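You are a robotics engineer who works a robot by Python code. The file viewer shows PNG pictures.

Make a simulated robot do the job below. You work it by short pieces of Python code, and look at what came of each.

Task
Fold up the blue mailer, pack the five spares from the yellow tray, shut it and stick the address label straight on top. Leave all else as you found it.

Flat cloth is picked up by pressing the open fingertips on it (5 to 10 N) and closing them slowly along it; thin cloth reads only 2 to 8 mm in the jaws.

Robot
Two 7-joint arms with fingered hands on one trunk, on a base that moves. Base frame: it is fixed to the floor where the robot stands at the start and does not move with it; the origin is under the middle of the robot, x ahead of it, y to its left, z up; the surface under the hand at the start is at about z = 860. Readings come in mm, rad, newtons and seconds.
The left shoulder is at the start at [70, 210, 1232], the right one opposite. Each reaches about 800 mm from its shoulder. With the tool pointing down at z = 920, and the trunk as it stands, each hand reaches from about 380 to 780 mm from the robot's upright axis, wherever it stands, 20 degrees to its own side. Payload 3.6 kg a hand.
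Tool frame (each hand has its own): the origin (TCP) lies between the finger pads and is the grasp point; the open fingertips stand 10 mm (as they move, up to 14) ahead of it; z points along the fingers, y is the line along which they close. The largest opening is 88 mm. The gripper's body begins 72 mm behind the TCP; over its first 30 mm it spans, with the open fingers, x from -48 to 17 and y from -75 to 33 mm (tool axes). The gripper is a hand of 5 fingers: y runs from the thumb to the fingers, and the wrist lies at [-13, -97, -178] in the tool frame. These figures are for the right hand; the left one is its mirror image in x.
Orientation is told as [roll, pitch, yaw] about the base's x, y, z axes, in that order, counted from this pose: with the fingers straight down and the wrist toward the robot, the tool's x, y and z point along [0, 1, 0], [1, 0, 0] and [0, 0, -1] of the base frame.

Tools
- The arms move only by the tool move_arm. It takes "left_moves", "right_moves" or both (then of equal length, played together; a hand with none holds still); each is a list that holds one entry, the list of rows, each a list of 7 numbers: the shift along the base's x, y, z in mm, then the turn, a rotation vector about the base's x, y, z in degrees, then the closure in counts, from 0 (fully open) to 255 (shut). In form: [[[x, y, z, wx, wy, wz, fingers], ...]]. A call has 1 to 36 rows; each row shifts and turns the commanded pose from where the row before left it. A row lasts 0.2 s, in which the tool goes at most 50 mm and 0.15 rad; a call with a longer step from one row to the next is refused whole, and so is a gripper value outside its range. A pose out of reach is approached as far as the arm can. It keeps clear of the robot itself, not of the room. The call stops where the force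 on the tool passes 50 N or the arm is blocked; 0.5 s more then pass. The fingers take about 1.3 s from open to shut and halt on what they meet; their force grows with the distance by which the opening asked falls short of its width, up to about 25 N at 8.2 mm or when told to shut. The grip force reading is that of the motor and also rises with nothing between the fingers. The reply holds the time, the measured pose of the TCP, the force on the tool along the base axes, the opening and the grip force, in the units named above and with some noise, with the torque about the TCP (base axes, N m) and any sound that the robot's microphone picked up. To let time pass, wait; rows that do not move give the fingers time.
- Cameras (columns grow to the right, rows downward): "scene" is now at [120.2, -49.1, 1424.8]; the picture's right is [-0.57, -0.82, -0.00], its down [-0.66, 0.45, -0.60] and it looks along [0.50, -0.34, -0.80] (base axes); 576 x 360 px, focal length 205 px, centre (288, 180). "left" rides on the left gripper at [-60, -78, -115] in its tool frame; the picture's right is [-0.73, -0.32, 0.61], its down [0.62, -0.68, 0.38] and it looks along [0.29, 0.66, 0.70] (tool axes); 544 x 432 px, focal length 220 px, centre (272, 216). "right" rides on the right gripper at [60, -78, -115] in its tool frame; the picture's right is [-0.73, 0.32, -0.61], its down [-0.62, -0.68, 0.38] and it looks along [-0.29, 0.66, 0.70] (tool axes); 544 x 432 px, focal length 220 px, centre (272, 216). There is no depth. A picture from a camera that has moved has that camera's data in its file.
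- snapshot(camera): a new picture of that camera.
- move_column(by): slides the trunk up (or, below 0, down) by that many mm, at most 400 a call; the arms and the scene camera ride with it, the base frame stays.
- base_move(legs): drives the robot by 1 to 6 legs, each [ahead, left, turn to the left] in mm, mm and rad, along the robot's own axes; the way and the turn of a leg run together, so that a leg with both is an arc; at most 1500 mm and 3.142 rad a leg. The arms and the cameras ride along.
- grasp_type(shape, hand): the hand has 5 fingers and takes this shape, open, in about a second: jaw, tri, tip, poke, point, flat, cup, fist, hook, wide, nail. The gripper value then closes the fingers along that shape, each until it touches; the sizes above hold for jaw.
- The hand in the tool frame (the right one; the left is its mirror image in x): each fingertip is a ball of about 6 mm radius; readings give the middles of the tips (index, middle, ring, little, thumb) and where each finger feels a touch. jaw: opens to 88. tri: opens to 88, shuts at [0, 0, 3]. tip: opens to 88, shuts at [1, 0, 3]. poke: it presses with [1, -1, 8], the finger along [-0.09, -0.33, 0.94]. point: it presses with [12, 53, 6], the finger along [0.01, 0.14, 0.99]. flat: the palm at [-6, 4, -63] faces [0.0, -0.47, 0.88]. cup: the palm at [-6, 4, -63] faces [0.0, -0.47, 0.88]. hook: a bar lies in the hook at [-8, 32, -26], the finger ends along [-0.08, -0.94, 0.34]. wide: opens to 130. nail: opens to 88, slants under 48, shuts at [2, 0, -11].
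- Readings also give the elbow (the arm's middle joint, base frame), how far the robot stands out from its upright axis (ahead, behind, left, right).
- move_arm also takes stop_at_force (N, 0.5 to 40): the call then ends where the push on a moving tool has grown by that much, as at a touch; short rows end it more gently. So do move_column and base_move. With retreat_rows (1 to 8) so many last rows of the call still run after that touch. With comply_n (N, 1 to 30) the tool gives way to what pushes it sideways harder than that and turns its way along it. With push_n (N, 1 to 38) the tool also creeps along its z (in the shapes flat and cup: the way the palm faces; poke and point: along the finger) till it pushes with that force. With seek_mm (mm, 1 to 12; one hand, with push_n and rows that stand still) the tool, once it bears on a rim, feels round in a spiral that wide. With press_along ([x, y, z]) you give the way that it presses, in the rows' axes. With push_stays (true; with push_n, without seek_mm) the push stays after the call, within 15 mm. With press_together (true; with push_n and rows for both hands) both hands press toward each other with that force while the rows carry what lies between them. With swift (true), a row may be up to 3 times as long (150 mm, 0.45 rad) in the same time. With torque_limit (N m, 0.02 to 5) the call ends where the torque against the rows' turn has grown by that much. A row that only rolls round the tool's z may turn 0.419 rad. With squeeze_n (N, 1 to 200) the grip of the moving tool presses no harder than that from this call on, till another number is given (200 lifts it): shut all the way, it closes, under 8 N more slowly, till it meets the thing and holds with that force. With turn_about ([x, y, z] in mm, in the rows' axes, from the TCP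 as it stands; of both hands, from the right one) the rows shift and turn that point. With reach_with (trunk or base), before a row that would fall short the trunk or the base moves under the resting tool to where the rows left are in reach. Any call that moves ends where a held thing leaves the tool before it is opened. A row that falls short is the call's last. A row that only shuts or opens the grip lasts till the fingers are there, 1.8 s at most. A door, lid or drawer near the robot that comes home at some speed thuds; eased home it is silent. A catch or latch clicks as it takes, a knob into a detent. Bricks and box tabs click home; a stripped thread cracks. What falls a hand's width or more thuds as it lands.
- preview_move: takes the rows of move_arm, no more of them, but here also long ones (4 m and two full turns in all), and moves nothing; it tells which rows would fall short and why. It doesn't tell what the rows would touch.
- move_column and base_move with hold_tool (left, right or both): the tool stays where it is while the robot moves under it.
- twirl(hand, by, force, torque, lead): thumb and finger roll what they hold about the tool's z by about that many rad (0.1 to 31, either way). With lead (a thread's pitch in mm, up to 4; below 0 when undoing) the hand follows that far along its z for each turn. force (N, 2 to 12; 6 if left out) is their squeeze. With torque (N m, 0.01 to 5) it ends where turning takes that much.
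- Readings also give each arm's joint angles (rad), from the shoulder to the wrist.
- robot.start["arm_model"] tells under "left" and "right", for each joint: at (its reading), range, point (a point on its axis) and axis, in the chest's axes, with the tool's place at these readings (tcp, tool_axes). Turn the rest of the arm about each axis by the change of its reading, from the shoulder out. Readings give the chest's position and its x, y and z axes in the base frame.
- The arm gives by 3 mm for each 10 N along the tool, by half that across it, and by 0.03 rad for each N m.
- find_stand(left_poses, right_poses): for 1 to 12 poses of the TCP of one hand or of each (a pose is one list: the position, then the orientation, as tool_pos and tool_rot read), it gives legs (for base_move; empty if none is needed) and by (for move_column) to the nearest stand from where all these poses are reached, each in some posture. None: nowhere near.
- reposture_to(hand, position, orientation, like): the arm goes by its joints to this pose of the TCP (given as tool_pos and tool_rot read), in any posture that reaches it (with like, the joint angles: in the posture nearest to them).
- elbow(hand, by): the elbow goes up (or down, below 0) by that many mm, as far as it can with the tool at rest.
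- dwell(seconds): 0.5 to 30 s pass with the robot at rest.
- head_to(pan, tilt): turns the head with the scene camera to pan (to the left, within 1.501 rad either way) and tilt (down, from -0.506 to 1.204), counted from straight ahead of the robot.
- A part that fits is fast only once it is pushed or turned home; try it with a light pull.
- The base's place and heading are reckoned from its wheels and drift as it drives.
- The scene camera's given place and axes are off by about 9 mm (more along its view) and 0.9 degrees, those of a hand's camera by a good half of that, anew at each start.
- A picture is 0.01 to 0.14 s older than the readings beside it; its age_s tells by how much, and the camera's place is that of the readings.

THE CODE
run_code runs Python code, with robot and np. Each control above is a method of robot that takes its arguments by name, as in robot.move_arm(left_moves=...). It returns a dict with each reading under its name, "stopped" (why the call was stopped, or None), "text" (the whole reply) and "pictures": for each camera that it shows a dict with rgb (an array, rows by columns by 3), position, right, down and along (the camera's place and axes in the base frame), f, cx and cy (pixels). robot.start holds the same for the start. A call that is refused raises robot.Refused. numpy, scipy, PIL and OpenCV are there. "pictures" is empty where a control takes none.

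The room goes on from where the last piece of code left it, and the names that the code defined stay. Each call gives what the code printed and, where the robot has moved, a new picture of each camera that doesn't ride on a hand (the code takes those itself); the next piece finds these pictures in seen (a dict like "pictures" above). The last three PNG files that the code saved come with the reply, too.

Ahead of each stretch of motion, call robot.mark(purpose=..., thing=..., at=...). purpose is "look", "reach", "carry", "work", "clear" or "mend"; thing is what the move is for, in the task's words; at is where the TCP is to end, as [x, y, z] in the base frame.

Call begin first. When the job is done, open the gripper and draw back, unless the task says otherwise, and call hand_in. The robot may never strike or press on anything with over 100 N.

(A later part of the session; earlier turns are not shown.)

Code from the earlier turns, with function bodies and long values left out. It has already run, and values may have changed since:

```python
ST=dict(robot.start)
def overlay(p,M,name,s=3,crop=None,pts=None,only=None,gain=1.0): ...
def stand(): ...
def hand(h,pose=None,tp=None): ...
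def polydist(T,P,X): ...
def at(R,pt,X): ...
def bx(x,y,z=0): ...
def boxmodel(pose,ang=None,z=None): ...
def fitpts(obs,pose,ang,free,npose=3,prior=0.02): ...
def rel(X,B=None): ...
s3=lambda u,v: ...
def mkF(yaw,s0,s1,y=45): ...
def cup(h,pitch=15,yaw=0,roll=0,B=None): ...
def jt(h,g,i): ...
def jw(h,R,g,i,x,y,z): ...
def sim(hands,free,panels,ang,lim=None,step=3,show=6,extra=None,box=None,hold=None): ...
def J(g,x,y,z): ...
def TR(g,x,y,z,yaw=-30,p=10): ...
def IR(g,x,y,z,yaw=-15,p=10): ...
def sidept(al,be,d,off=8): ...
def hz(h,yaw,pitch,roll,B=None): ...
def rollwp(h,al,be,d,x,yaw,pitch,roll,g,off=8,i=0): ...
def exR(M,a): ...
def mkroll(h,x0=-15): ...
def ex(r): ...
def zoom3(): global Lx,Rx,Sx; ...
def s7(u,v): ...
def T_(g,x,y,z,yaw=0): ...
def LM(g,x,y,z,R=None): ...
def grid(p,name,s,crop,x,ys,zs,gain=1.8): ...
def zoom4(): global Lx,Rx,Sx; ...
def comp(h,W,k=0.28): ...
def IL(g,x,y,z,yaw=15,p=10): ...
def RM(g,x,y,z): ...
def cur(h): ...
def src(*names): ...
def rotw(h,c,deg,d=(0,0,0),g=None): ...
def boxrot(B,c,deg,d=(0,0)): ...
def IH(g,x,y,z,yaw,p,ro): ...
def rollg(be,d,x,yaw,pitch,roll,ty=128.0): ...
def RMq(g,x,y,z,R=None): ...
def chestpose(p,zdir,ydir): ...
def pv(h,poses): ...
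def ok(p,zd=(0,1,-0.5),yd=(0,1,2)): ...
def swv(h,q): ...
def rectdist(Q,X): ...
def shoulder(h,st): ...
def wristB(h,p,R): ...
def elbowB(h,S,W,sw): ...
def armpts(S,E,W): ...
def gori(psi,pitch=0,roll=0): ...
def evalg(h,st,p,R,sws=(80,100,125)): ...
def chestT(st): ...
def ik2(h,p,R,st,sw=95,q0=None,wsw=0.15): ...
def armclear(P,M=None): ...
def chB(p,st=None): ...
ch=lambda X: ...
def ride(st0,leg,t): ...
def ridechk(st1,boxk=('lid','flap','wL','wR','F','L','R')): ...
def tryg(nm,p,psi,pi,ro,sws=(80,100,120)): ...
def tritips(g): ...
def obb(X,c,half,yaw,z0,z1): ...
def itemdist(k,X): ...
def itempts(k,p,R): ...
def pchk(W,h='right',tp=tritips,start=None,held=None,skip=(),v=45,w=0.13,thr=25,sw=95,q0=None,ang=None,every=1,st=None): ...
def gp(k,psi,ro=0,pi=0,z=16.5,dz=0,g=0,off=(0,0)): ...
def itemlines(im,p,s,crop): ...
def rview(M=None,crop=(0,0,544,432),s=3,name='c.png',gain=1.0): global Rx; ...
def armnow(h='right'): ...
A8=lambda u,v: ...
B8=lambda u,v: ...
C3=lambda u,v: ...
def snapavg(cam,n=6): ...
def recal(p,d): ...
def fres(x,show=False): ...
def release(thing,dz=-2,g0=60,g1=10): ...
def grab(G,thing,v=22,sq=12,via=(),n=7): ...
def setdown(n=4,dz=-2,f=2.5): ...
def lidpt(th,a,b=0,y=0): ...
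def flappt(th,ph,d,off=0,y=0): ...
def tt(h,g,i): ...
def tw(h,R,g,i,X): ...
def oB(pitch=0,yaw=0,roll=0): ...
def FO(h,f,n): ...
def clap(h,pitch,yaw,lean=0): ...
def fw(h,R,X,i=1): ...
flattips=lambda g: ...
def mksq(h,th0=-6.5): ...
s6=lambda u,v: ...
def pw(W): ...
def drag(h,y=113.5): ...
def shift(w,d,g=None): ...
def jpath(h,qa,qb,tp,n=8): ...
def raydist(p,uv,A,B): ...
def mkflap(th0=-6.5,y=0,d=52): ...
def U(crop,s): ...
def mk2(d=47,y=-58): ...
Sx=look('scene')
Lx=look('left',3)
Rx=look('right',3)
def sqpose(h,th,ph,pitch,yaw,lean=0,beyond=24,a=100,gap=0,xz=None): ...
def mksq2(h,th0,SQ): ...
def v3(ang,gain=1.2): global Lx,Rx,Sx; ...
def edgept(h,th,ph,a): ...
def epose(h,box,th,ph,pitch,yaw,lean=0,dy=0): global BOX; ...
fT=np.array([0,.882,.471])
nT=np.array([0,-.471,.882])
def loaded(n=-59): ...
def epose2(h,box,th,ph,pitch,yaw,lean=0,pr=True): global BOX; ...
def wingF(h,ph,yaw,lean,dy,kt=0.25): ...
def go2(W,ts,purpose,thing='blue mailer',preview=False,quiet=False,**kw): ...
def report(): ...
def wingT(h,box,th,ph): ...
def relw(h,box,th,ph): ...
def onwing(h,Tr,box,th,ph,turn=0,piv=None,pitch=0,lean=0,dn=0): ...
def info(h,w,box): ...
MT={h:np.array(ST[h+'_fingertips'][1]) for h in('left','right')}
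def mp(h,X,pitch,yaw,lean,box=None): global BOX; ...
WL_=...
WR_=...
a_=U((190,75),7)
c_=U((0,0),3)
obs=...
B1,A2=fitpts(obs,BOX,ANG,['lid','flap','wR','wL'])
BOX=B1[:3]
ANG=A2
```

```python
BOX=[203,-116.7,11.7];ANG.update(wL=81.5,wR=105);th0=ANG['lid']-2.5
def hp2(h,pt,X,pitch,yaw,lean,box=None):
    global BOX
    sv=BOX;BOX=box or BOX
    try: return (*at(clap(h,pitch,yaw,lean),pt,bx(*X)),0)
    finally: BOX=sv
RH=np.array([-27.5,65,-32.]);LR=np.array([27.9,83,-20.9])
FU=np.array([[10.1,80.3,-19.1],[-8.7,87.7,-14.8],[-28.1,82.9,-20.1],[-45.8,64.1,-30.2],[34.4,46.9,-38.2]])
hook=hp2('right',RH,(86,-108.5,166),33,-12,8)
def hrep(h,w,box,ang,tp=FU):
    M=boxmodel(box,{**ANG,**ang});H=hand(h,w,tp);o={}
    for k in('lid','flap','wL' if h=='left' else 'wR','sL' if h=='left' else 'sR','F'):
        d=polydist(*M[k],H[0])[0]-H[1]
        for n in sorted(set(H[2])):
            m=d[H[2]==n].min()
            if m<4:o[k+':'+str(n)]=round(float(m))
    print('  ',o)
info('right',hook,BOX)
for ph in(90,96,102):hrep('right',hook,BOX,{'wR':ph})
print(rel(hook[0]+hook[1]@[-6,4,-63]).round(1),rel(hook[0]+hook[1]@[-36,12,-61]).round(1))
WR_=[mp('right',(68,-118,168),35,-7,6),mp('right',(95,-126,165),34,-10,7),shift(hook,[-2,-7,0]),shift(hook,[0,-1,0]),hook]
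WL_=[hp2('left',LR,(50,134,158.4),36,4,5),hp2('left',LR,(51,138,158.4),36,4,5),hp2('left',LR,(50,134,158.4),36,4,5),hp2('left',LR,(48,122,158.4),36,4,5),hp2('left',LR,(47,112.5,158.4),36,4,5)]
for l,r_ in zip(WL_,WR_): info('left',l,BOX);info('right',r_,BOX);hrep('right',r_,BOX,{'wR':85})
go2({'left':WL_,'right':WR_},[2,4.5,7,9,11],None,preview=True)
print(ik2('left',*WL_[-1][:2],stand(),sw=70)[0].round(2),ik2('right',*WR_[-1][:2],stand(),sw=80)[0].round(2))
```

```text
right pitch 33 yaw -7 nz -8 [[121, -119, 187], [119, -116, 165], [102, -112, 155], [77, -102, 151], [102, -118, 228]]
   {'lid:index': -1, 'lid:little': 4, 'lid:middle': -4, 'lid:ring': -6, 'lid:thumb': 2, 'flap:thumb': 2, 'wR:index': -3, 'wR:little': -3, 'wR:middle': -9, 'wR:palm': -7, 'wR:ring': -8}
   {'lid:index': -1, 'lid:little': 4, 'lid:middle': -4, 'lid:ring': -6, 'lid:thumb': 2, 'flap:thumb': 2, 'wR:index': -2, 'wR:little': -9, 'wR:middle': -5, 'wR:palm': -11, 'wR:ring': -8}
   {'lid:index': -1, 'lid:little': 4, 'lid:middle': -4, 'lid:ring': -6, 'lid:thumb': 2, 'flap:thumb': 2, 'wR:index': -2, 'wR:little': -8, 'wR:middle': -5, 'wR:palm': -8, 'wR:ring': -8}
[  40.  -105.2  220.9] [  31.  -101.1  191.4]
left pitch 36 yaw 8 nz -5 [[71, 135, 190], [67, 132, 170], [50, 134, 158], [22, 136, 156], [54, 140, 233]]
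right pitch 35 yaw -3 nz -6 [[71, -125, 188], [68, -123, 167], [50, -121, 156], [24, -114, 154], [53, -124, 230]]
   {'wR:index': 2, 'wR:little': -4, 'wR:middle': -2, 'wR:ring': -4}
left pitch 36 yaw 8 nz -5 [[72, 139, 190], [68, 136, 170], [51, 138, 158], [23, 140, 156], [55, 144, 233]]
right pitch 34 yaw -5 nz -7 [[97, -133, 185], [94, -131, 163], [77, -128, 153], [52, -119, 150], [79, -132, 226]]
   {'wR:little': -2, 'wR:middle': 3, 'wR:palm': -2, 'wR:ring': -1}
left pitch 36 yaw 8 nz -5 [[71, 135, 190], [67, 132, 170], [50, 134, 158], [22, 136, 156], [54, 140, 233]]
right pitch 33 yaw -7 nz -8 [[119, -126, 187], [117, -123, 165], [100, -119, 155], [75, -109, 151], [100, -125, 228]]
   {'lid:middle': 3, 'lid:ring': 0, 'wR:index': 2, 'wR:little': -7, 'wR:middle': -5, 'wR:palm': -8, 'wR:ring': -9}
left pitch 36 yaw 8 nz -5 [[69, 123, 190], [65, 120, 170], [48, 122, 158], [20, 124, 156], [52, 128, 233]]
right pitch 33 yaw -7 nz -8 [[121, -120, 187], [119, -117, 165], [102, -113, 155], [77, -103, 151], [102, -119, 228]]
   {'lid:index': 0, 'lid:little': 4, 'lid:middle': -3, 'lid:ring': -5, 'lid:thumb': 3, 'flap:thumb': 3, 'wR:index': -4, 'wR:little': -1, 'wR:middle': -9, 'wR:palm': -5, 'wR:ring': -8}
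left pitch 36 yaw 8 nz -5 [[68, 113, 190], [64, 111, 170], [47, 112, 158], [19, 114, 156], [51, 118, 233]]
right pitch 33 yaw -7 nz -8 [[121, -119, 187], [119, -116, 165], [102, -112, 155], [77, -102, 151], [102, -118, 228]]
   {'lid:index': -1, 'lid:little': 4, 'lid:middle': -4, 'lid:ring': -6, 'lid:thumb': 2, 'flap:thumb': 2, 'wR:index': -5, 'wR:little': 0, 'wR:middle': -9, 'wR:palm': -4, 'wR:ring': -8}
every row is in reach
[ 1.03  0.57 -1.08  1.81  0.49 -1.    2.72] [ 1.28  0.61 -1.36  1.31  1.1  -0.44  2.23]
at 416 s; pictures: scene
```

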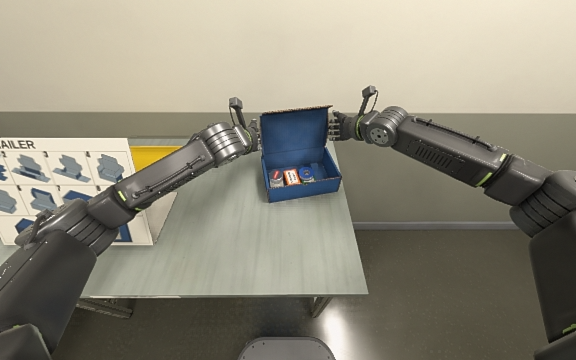

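```python
RH=np.array([-28,50,-43.])   # on the ring finger's shaft
print(RH@fT,RH@nT)
hook=hp2('right',RH,(86,-112,166),28,-5,5)
info('right',hook,BOX)
for ph in(88,93,98):hrep('right',hook,BOX,{'wR':ph})
TP=rel(FU@hook[1].T+hook[0])
WR_=[mp('right',(68,-118,168),35,-5,5),mp('right',(98,-124,162),32,-5,5),shift(hook,[-3,-11,0]),shift(hook,[0,-3,0]),hook]
for l,r_ in zip(WL_,WR_): info('right',r_,BOX);hrep('right',r_,BOX,{'wR':80})
go2({'left':WL_,'right':WR_},[2,4.5,7,9,11],None,preview=True)
print(ik2('right',*WR_[-1][:2],stand(),sw=80)[0].round(2))
bs=[[202,-112,10.7],[201,-104,9],[199,-96,7],[197,-88,5]]
DR=[hp2('right',RH,lidpt(th,91,1,y),p,yw,ln,b) for b,(th,y,p,yw,ln) in zip(bs,((10,-112,18,-5,5),(25,-112,10,-2,6),(42,-113,8,3,8),(57,-114,8,6,9)))]
for b,w,th in zip(bs,DR,(10,25,42,57)):
    info('right',w,b);hrep('right',w,b,{'wR':90,'lid':th+2.5});q,e,mg,P=ik2('right',*w[:2],stand(),sw=75);print(q.round(2),round(e),np.round(mg,2))
DL=[hp2('left',LR,lidpt(th,a,b_,y),p,yw,ln,b) for b,(th,a,b_,y,p,yw,ln) in zip(bs,((10,80,40,112.5,33,3,5),(25,81,39,112.5,32,3,6),(42,86,35,112.5,33,4,7),(57,92,30,112.5,35,5,8)))]
for b,w,th in zip(bs,DL,(10,25,42,57)):
    info('left',w,b);hrep('left',w,b,{'wL':95,'lid':th+2.5});q,e,mg,P=ik2('left',*w[:2],stand(),sw=70);print(q.round(2),round(e),np.round(mg,2))
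```

```text
23.847 -61.476
right pitch 28 yaw -2 nz -5 [[137, -115, 182], [136, -114, 160], [120, -113, 148], [95, -106, 142], [115, -114, 222]]
   {'lid:index': -2, 'lid:little': -6, 'lid:middle': -4, 'lid:ring': -5, 'lid:thumb': -3, 'flap:thumb': 2, 'wR:collar': 4, 'wR:index': -5, 'wR:little': -8, 'wR:middle': -7, 'wR:palm': -13, 'wR:ring': -9, 'wR:thumb': 3}
   {'lid:index': -2, 'lid:little': -6, 'lid:middle': -4, 'lid:ring': -5, 'lid:thumb': -3, 'flap:thumb': 2, 'wR:index': -4, 'wR:little': -8, 'wR:middle': -5, 'wR:palm': -12, 'wR:ring': -6, 'wR:thumb': 3}
   {'lid:index': -2, 'lid:little': -6, 'lid:middle': -4, 'lid:ring': -5, 'lid:thumb': -3, 'flap:thumb': 2, 'wR:index': -4, 'wR:little': -8, 'wR:middle': -5, 'wR:palm': -8, 'wR:ring': -6, 'wR:thumb': 3}
right pitch 35 yaw -2 nz -5 [[71, -124, 188], [68, -123, 167], [50, -122, 156], [24, -115, 154], [54, -124, 230]]
   {'wR:index': -2, 'wR:little': -1, 'wR:middle': -6, 'wR:ring': -8}
right pitch 32 yaw -2 nz -5 [[100, -130, 182], [98, -129, 161], [81, -128, 149], [55, -121, 145], [80, -129, 223]]
   {'wR:little': -4, 'wR:middle': -1, 'wR:palm': -5, 'wR:ring': -3}
right pitch 28 yaw -2 nz -5 [[134, -126, 182], [133, -125, 160], [117, -124, 148], [92, -117, 142], [112, -125, 222]]
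   {'lid:little': 2, 'wR:index': 2, 'wR:little': -8, 'wR:middle': 0, 'wR:palm': -13, 'wR:ring': -4}
right pitch 28 yaw -2 nz -5 [[137, -118, 182], [136, -117, 160], [120, -116, 148], [95, -109, 142], [115, -117, 222]]
   {'lid:index': 1, 'lid:little': -6, 'lid:middle': -1, 'lid:ring': -2, 'lid:thumb': 0, 'wR:index': -5, 'wR:little': -8, 'wR:middle': -7, 'wR:palm': -10, 'wR:ring': -9, 'wR:thumb': 4}
right pitch 28 yaw -2 nz -5 [[137, -115, 182], [136, -114, 160], [120, -113, 148], [95, -106, 142], [115, -114, 222]]
   {'lid:index': -2, 'lid:little': -6, 'lid:middle': -4, 'lid:ring': -5, 'lid:thumb': -3, 'flap:thumb': 2, 'wR:index': -7, 'wR:little': -6, 'wR:middle': -9, 'wR:palm': -7, 'wR:ring': -9, 'wR:thumb': 3}
every row is in reach
[ 1.26  0.58 -1.36  1.19  1.45 -0.34  1.74]
right pitch 18 yaw -3 nz -5 [[111, -116, 189], [114, -115, 167], [100, -113, 152], [76, -106, 142], [82, -113, 224]]
   {'lid:index': -3, 'lid:little': -7, 'lid:middle': -4, 'lid:ring': -4, 'lid:thumb': -4, 'flap:thumb': 0, 'wR:index': -5, 'wR:little': -8, 'wR:middle': -7, 'wR:palm': -13, 'wR:ring': -9, 'wR:thumb': 2}
[ 1.08  0.66 -1.24  1.41  0.72 -0.23  2.28] 0 [0.72 7.  ]
right pitch 10 yaw -1 nz -6 [[84, -114, 188], [90, -113, 167], [79, -112, 150], [56, -106, 137], [51, -113, 219]]
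   {'lid:index': -2, 'lid:little': -5, 'lid:middle': -4, 'lid:palm': 3, 'lid:ring': -5, 'lid:thumb': -2, 'flap:thumb': 1, 'wR:index': -4, 'wR:little': -9, 'wR:middle': -6, 'wR:palm': -13, 'wR:ring': -7}
[ 0.89  0.69 -1.1   1.52  0.1  -0.16  2.72] 0 [0.28 7.  ]
right pitch 8 yaw 4 nz -8 [[61, -113, 174], [68, -110, 154], [56, -109, 137], [34, -105, 122], [27, -116, 204]]
   {'lid:index': 2, 'lid:little': -3, 'lid:middle': -1, 'lid:palm': -3, 'lid:ring': -4, 'flap:collar': -2, 'wR:index': 1, 'wR:little': -8, 'wR:middle': -2, 'wR:palm': -9, 'wR:ring': -5}
[ 0.74  0.71 -0.99  1.6   0.02 -0.09  2.72] 0 [0.28 7.  ]
right pitch 8 yaw 7 nz -9 [[46, -112, 156], [52, -109, 135], [41, -108, 118], [18, -105, 104], [12, -117, 185]]
   {'lid:little': 3, 'lid:middle': 2, 'lid:palm': -2, 'lid:ring': -3, 'wR:little': -8, 'wR:middle': 2, 'wR:palm': -5, 'wR:ring': -4}
[ 0.64  0.71 -0.93  1.64 -0.03 -0.07  2.72] 0 [0.28 7.  ]
left pitch 33 yaw 6 nz -5 [[46, 114, 179], [43, 111, 159], [27, 112, 147], [-1, 114, 143], [27, 119, 221]]
   {'wL:index': -5, 'wL:little': 1, 'wL:middle': -6, 'wL:ring': -2}
[ 0.9   0.57 -1.02  1.9   0.34 -1.02  2.73] 0 [0.28 7.  ]
left pitch 32 yaw 7 nz -6 [[29, 114, 165], [27, 111, 144], [10, 113, 132], [-18, 113, 128], [9, 120, 206]]
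   {'lid:index': 3, 'wL:index': -5, 'wL:little': 1, 'wL:middle': -6, 'wL:ring': -3}
[ 0.82  0.62 -1.    1.95  0.3  -0.96  2.73] 0 [0.28 7.  ]
left pitch 33 yaw 9 nz -7 [[16, 114, 148], [13, 111, 127], [-4, 112, 115], [-32, 114, 112], [-3, 121, 189]]
   {'lid:index': -4, 'wL:index': -5, 'wL:little': 1, 'wL:middle': -6, 'wL:ring': -3}
[ 0.8   0.69 -1.03  1.98  0.35 -0.86  2.72] 0 [0.28 7.  ]
left pitch 35 yaw 11 nz -8 [[7, 114, 132], [3, 111, 111], [-14, 113, 100], [-42, 115, 97], [-10, 122, 173]]
   {'lid:index': 1, 'wL:index': 2, 'wL:little': 0, 'wL:middle': -6, 'wL:ring': -3}
[ 0.83  0.78 -1.1   1.98  0.43 -0.75  2.72] 0 [0.28 7.  ]
at 416 s; pictures: scene
```

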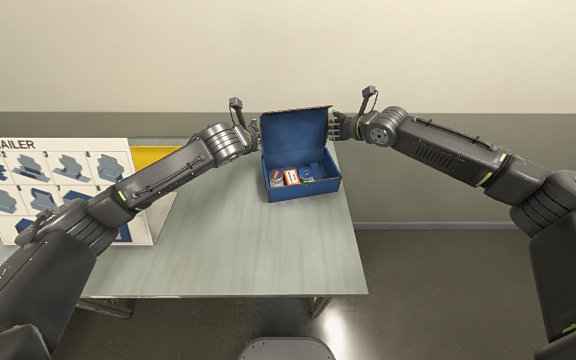

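```python
hook=hp2('right',RH,(86,-112.5,166),28,-8,6)
WR_=[mp('right',(68,-118,168),35,-5,5),mp('right',(98,-124,162),32,-6,5.5),shift(hook,[-3,-12,0]),shift(hook,[0,-3,0]),hook]
r=go2({'left':WL_,'right':WR_},[2,4.5,7,9,11],'mend','blue mailer (lid wings)')
ANG.update(wL=96,wR=95);report();v3({})
```

```text
t 418.9 stopped None
left B [199.3 -52.7 227.4] rot [-1.328  0.59   0.464] F [-1.6  3.9  0.5] gap 0.2 gf 0.1 q [ 0.97  0.55 -1.    1.82  0.47 -1.03  2.67]
right B [ 300.9 -155.3  211.6] rot [ 1.422  0.473 -0.651] F [ 1.4 -4.  -1.1] gap 80.5 gf 0.1 q [ 1.31  0.58 -1.45  1.22  1.25 -0.29  2.01]
 err left [0.7 0.6 0.6] [ 0.1 -0.   0.4]
 err right [ 2.5 -2.6 -0.3] [-0.4 -0.2  0. ]
['left_touch: [[-9.5, 81.2, -18.2], [8.5, 89.9, -14.1], [27.0, 80.1, -15.0], -, -]', 'right_touch: [-, -, -, [-46.0, 61.2, -27.6], -]']
left [[-9.9, 82.1, -22.5], [9.3, 90.6, -18.0], [27.8, 80.6, -20.3], [46.5, 62.7, -30.5], [-34.4, 46.8, -39.8]] n [-58.5 -58.5 -55.9 -56.4 -57.1]
 box [[68.6, 115.8, 190.4], [65.0, 114.2, 169.3], [45.9, 111.9, 160.4], [18.4, 113.9, 157.3], [51.3, 119.2, 233.3]]
 wing [[20.4, -114.3, -7.8], [22.4, -93.0, -6.4], [40.8, -82.5, -6.0], [67.6, -77.1, -10.9], [40.8, -155.6, -13.3]]
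 touch [[20.3, -113.7, -3.4], [21.6, -93.3, -2.4], [39.5, -82.5, -0.8]]
right [[10.1, 80.2, -19.7], [-8.5, 89.2, -16.6], [-27.8, 82.3, -20.1], [-46.6, 64.2, -29.9], [34.4, 46.9, -38.2]] n [-55.1 -56.7 -56.5 -56.6 -55.8]
 box [[139.2, -118.2, 182.8], [139.0, -117.6, 161.9], [123.5, -114.0, 148.5], [96.8, -109.7, 141.5], [116.5, -119.6, 221.8]]
 wing [[-50.4, 112.7, -3.7], [-51.8, 91.8, -2.9], [-37.3, 77.2, -0.5], [-11.1, 68.0, 1.5], [-24.7, 149.6, -7.3]]
 touch [[-10.0, 69.5, 4.8]]
at 419 s; pictures: scene, a.png, b.png, c.png
```

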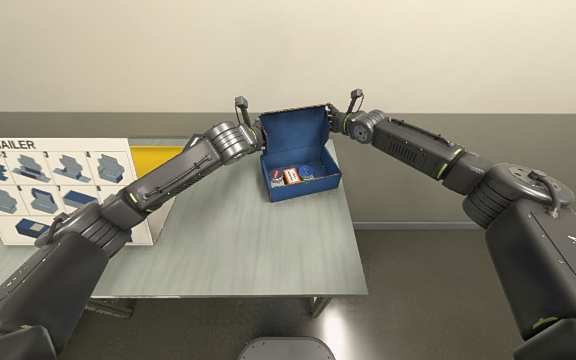

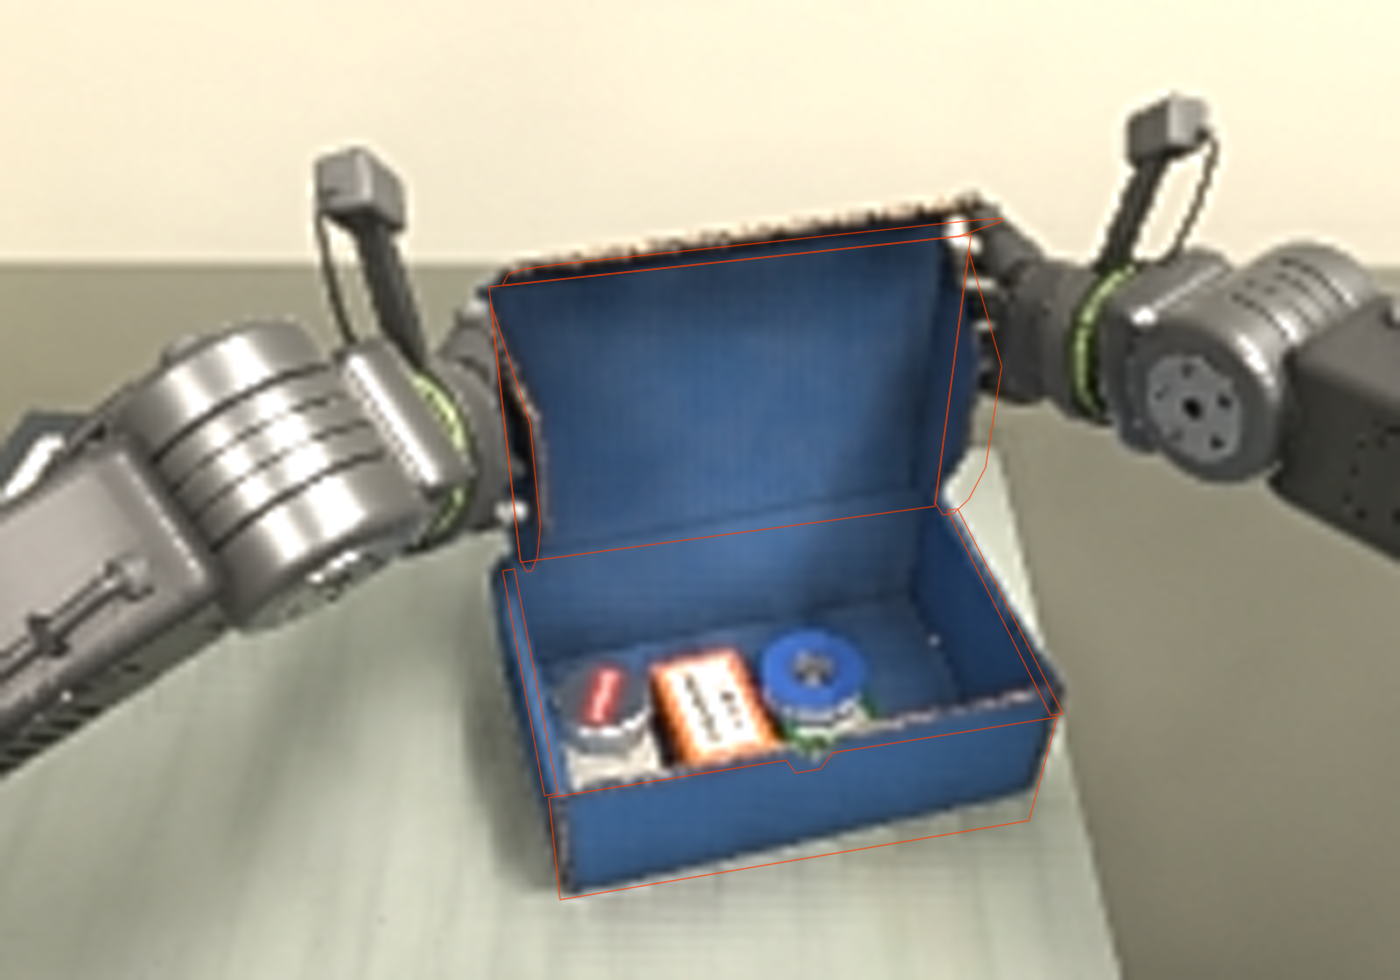

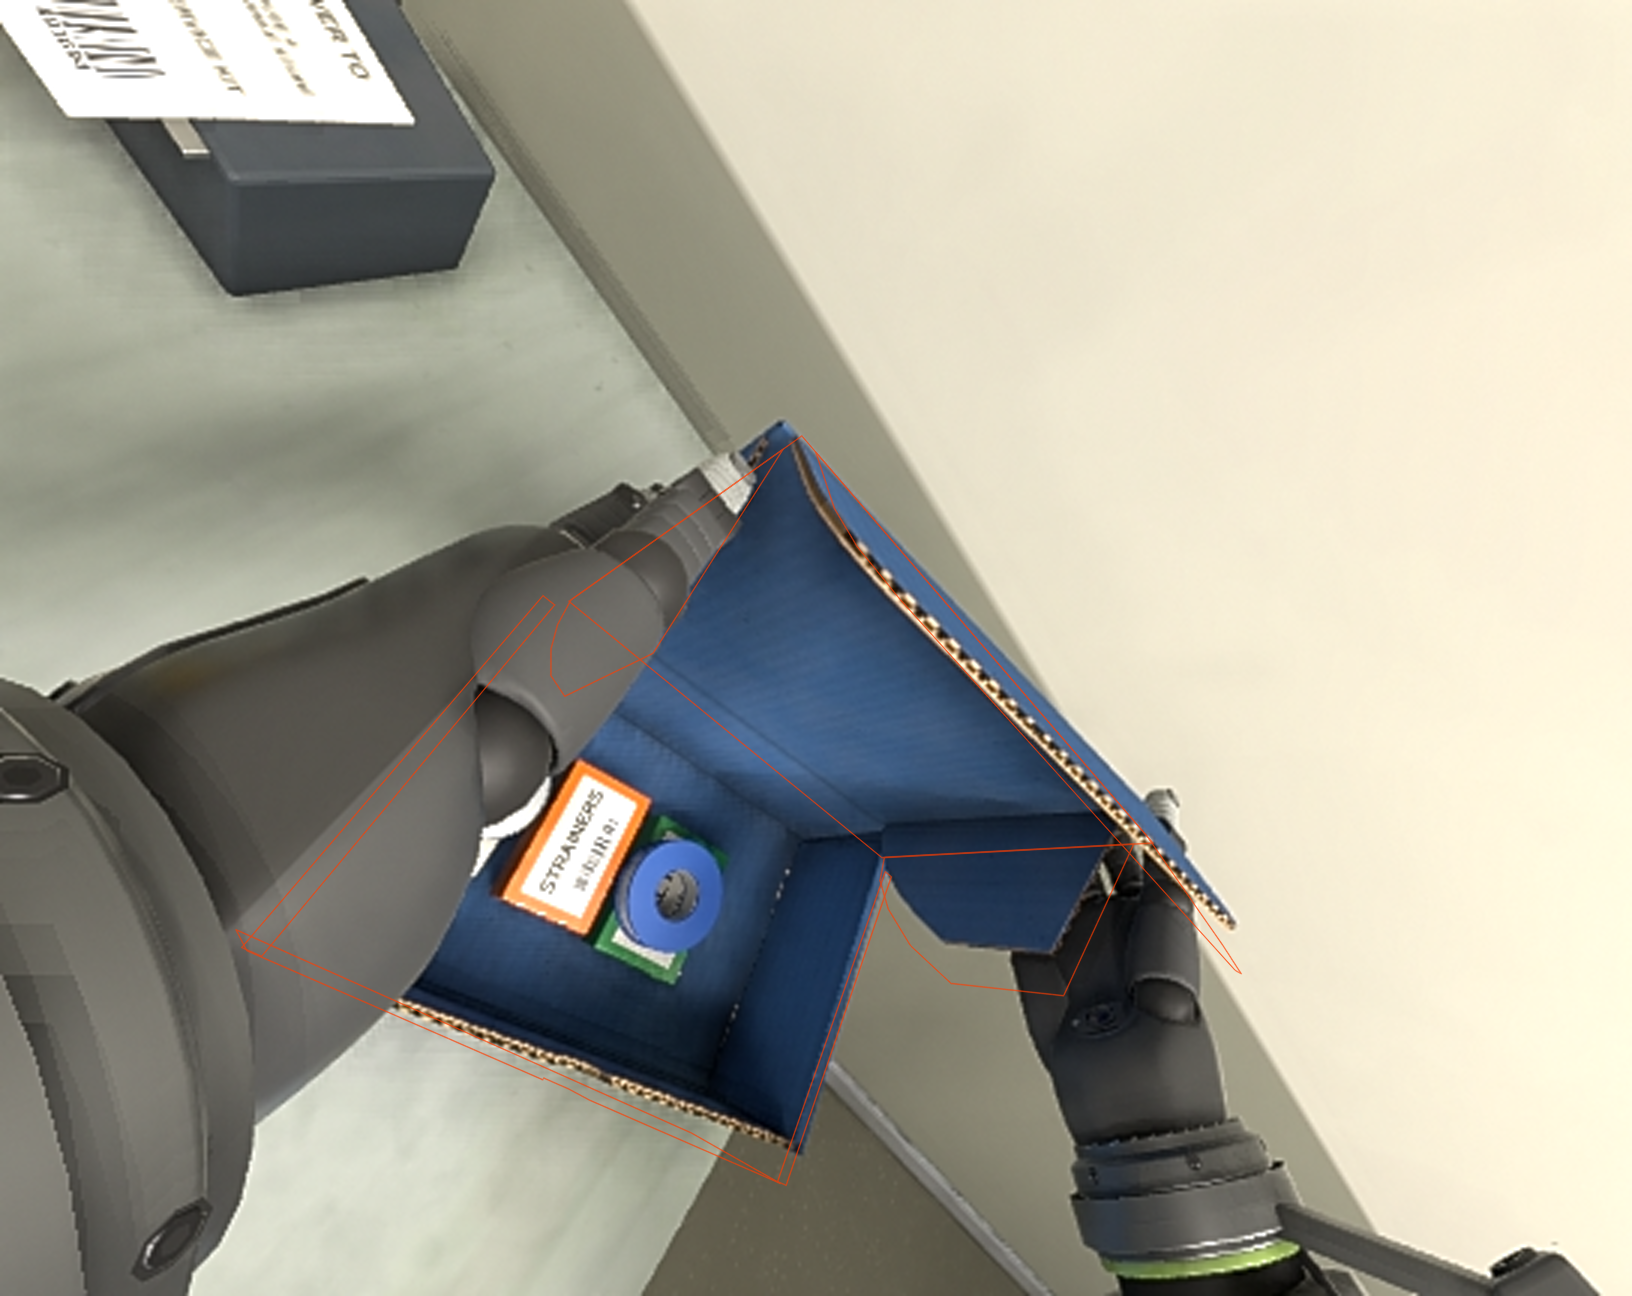

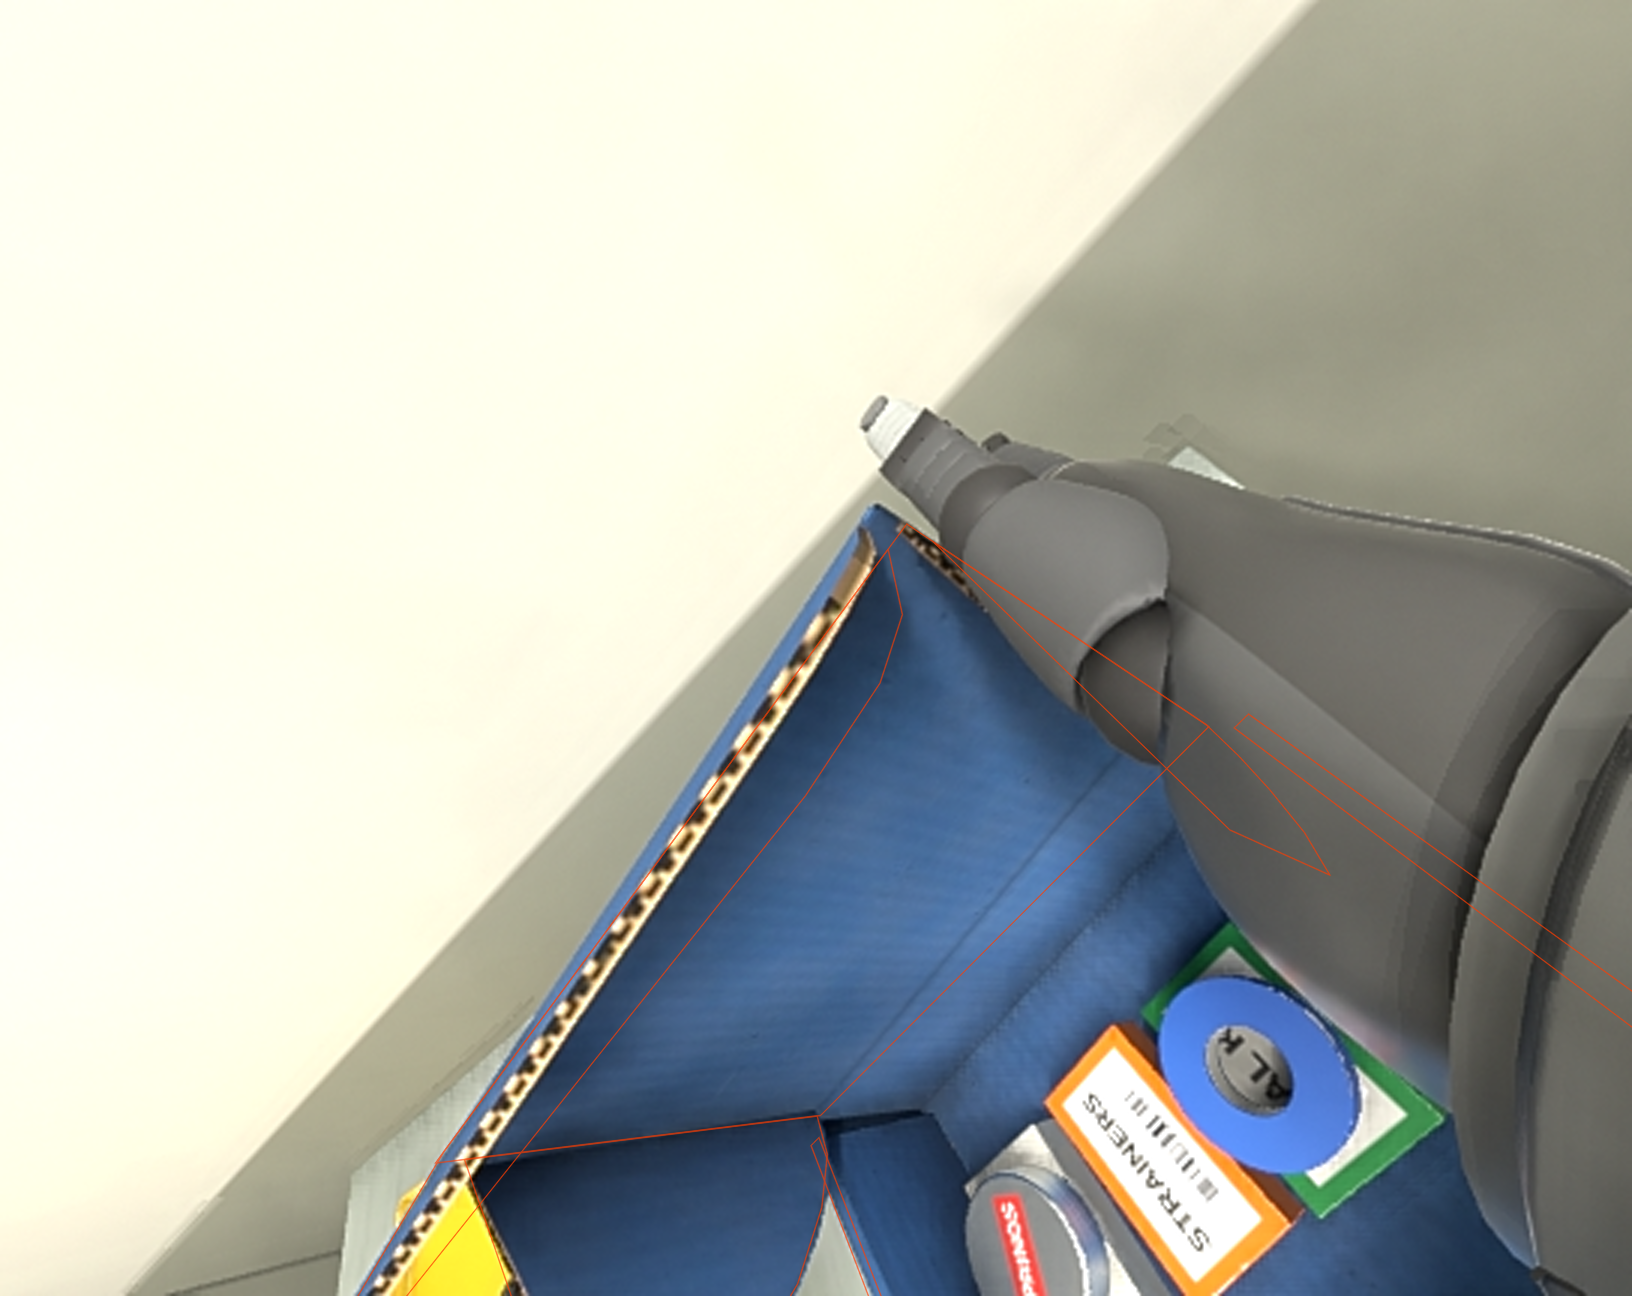

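```python
a_=U((190,75),7);c_=U((0,0),3)
obs=[(Sx,'base',3,a_(565,896)),(Sx,'base',2,a_(1037,788)),(Sx,'lid',1,a_(485,285)),(Sx,'F',(76,-116),a_(562,797)),(Sx,'F',(76,116),a_(1055,688)),(Sx,'wR',5,a_(980,342)),(Sx,'wL',5,a_(538,415)),(Sx,'wL',4,a_(548,515)),
(Lx,'lid',1,c_(783,421)),(Lx,'F',(76,116),c_(795,1148)),(Lx,'wR',5,c_(1052,951)),(Lx,'wR',4,c_(945,944)),(Lx,'lid',3,c_(885,824)),(Lx,'flap',4,c_(1232,922)),
(Rx,'lid',2,c_(875,505)),(Rx,'lid',0,c_(817,1110))]
B1,A2=fitpts(obs,BOX,ANG,['lid','flap','wR','wL'])
BOX=B1[:3];ANG=A2;report();v3({})
for h in('left','right'):info(h,cur(h),BOX)
```

```text
pose [ 211.7 -116.5   14.5    0.     0.     0. ] {'B': 87.5, 'lid': -2.1, 'eBR': 90.0, 'wR': 102.5, 'iR': 92.0, 'F': 92.0, 'eBL': 90.0, 'eFR': 90.0, 'R': 90.0, 'sR': 88.0, 'eFL': 90.0, 'L': 90.5, 'sL': 88.0, 'iL': 91.0, 'wL': 99.2, 'flap': 59.4} res [0.3 1.3 0.4 1.5 1.3 1.7 0.4 0.7 5.3 0.3 2.3 1.3 3.2 3.7 3.8 0.9]
left [[-9.9, 82.1, -22.5], [9.3, 90.6, -18.0], [27.8, 80.6, -20.3], [46.5, 62.7, -30.5], [-34.4, 46.8, -39.8]] n [-58.5 -58.5 -55.9 -56.4 -57.1]
 box [[65.7, 114.3, 190.4], [62.0, 112.9, 169.3], [42.9, 111.5, 160.4], [15.4, 114.9, 157.3], [48.6, 118.5, 233.3]]
 wing [[22.6, -114.2, -7.8], [24.8, -92.8, -6.7], [43.1, -82.4, -8.4], [69.3, -77.2, -16.0], [42.1, -155.5, -15.3]]
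 touch [[23.0, -113.5, -3.5], [24.4, -93.2, -2.7], [42.4, -82.4, -3.0]]
right [[10.1, 80.2, -19.7], [-8.5, 89.2, -16.6], [-27.8, 82.3, -20.1], [-46.6, 64.2, -29.9], [34.4, 46.9, -38.2]] n [-55.1 -56.7 -56.5 -56.6 -55.8]
 box [[124.8, -122.9, 182.8], [124.5, -122.3, 161.9], [109.2, -117.9, 148.5], [82.8, -112.3, 141.5], [102.0, -123.1, 221.8]]
 wing [[-37.9, 111.3, -4.6], [-39.1, 90.5, -3.7], [-24.3, 75.9, -2.5], [2.0, 66.8, -2.6], [-12.7, 148.4, -10.5]]
 touch [[3.3, 68.3, 0.6]]
left pitch 36 yaw 10 nz -5 [[66, 114, 190], [62, 113, 169], [43, 112, 160], [15, 115, 157], [49, 119, 233]]
right pitch 28 yaw -8 nz -6 [[125, -123, 183], [125, -122, 162], [109, -118, 148], [83, -112, 141], [102, -123, 222]]
at 419 s; pictures: a.png, b.png, c.png
```

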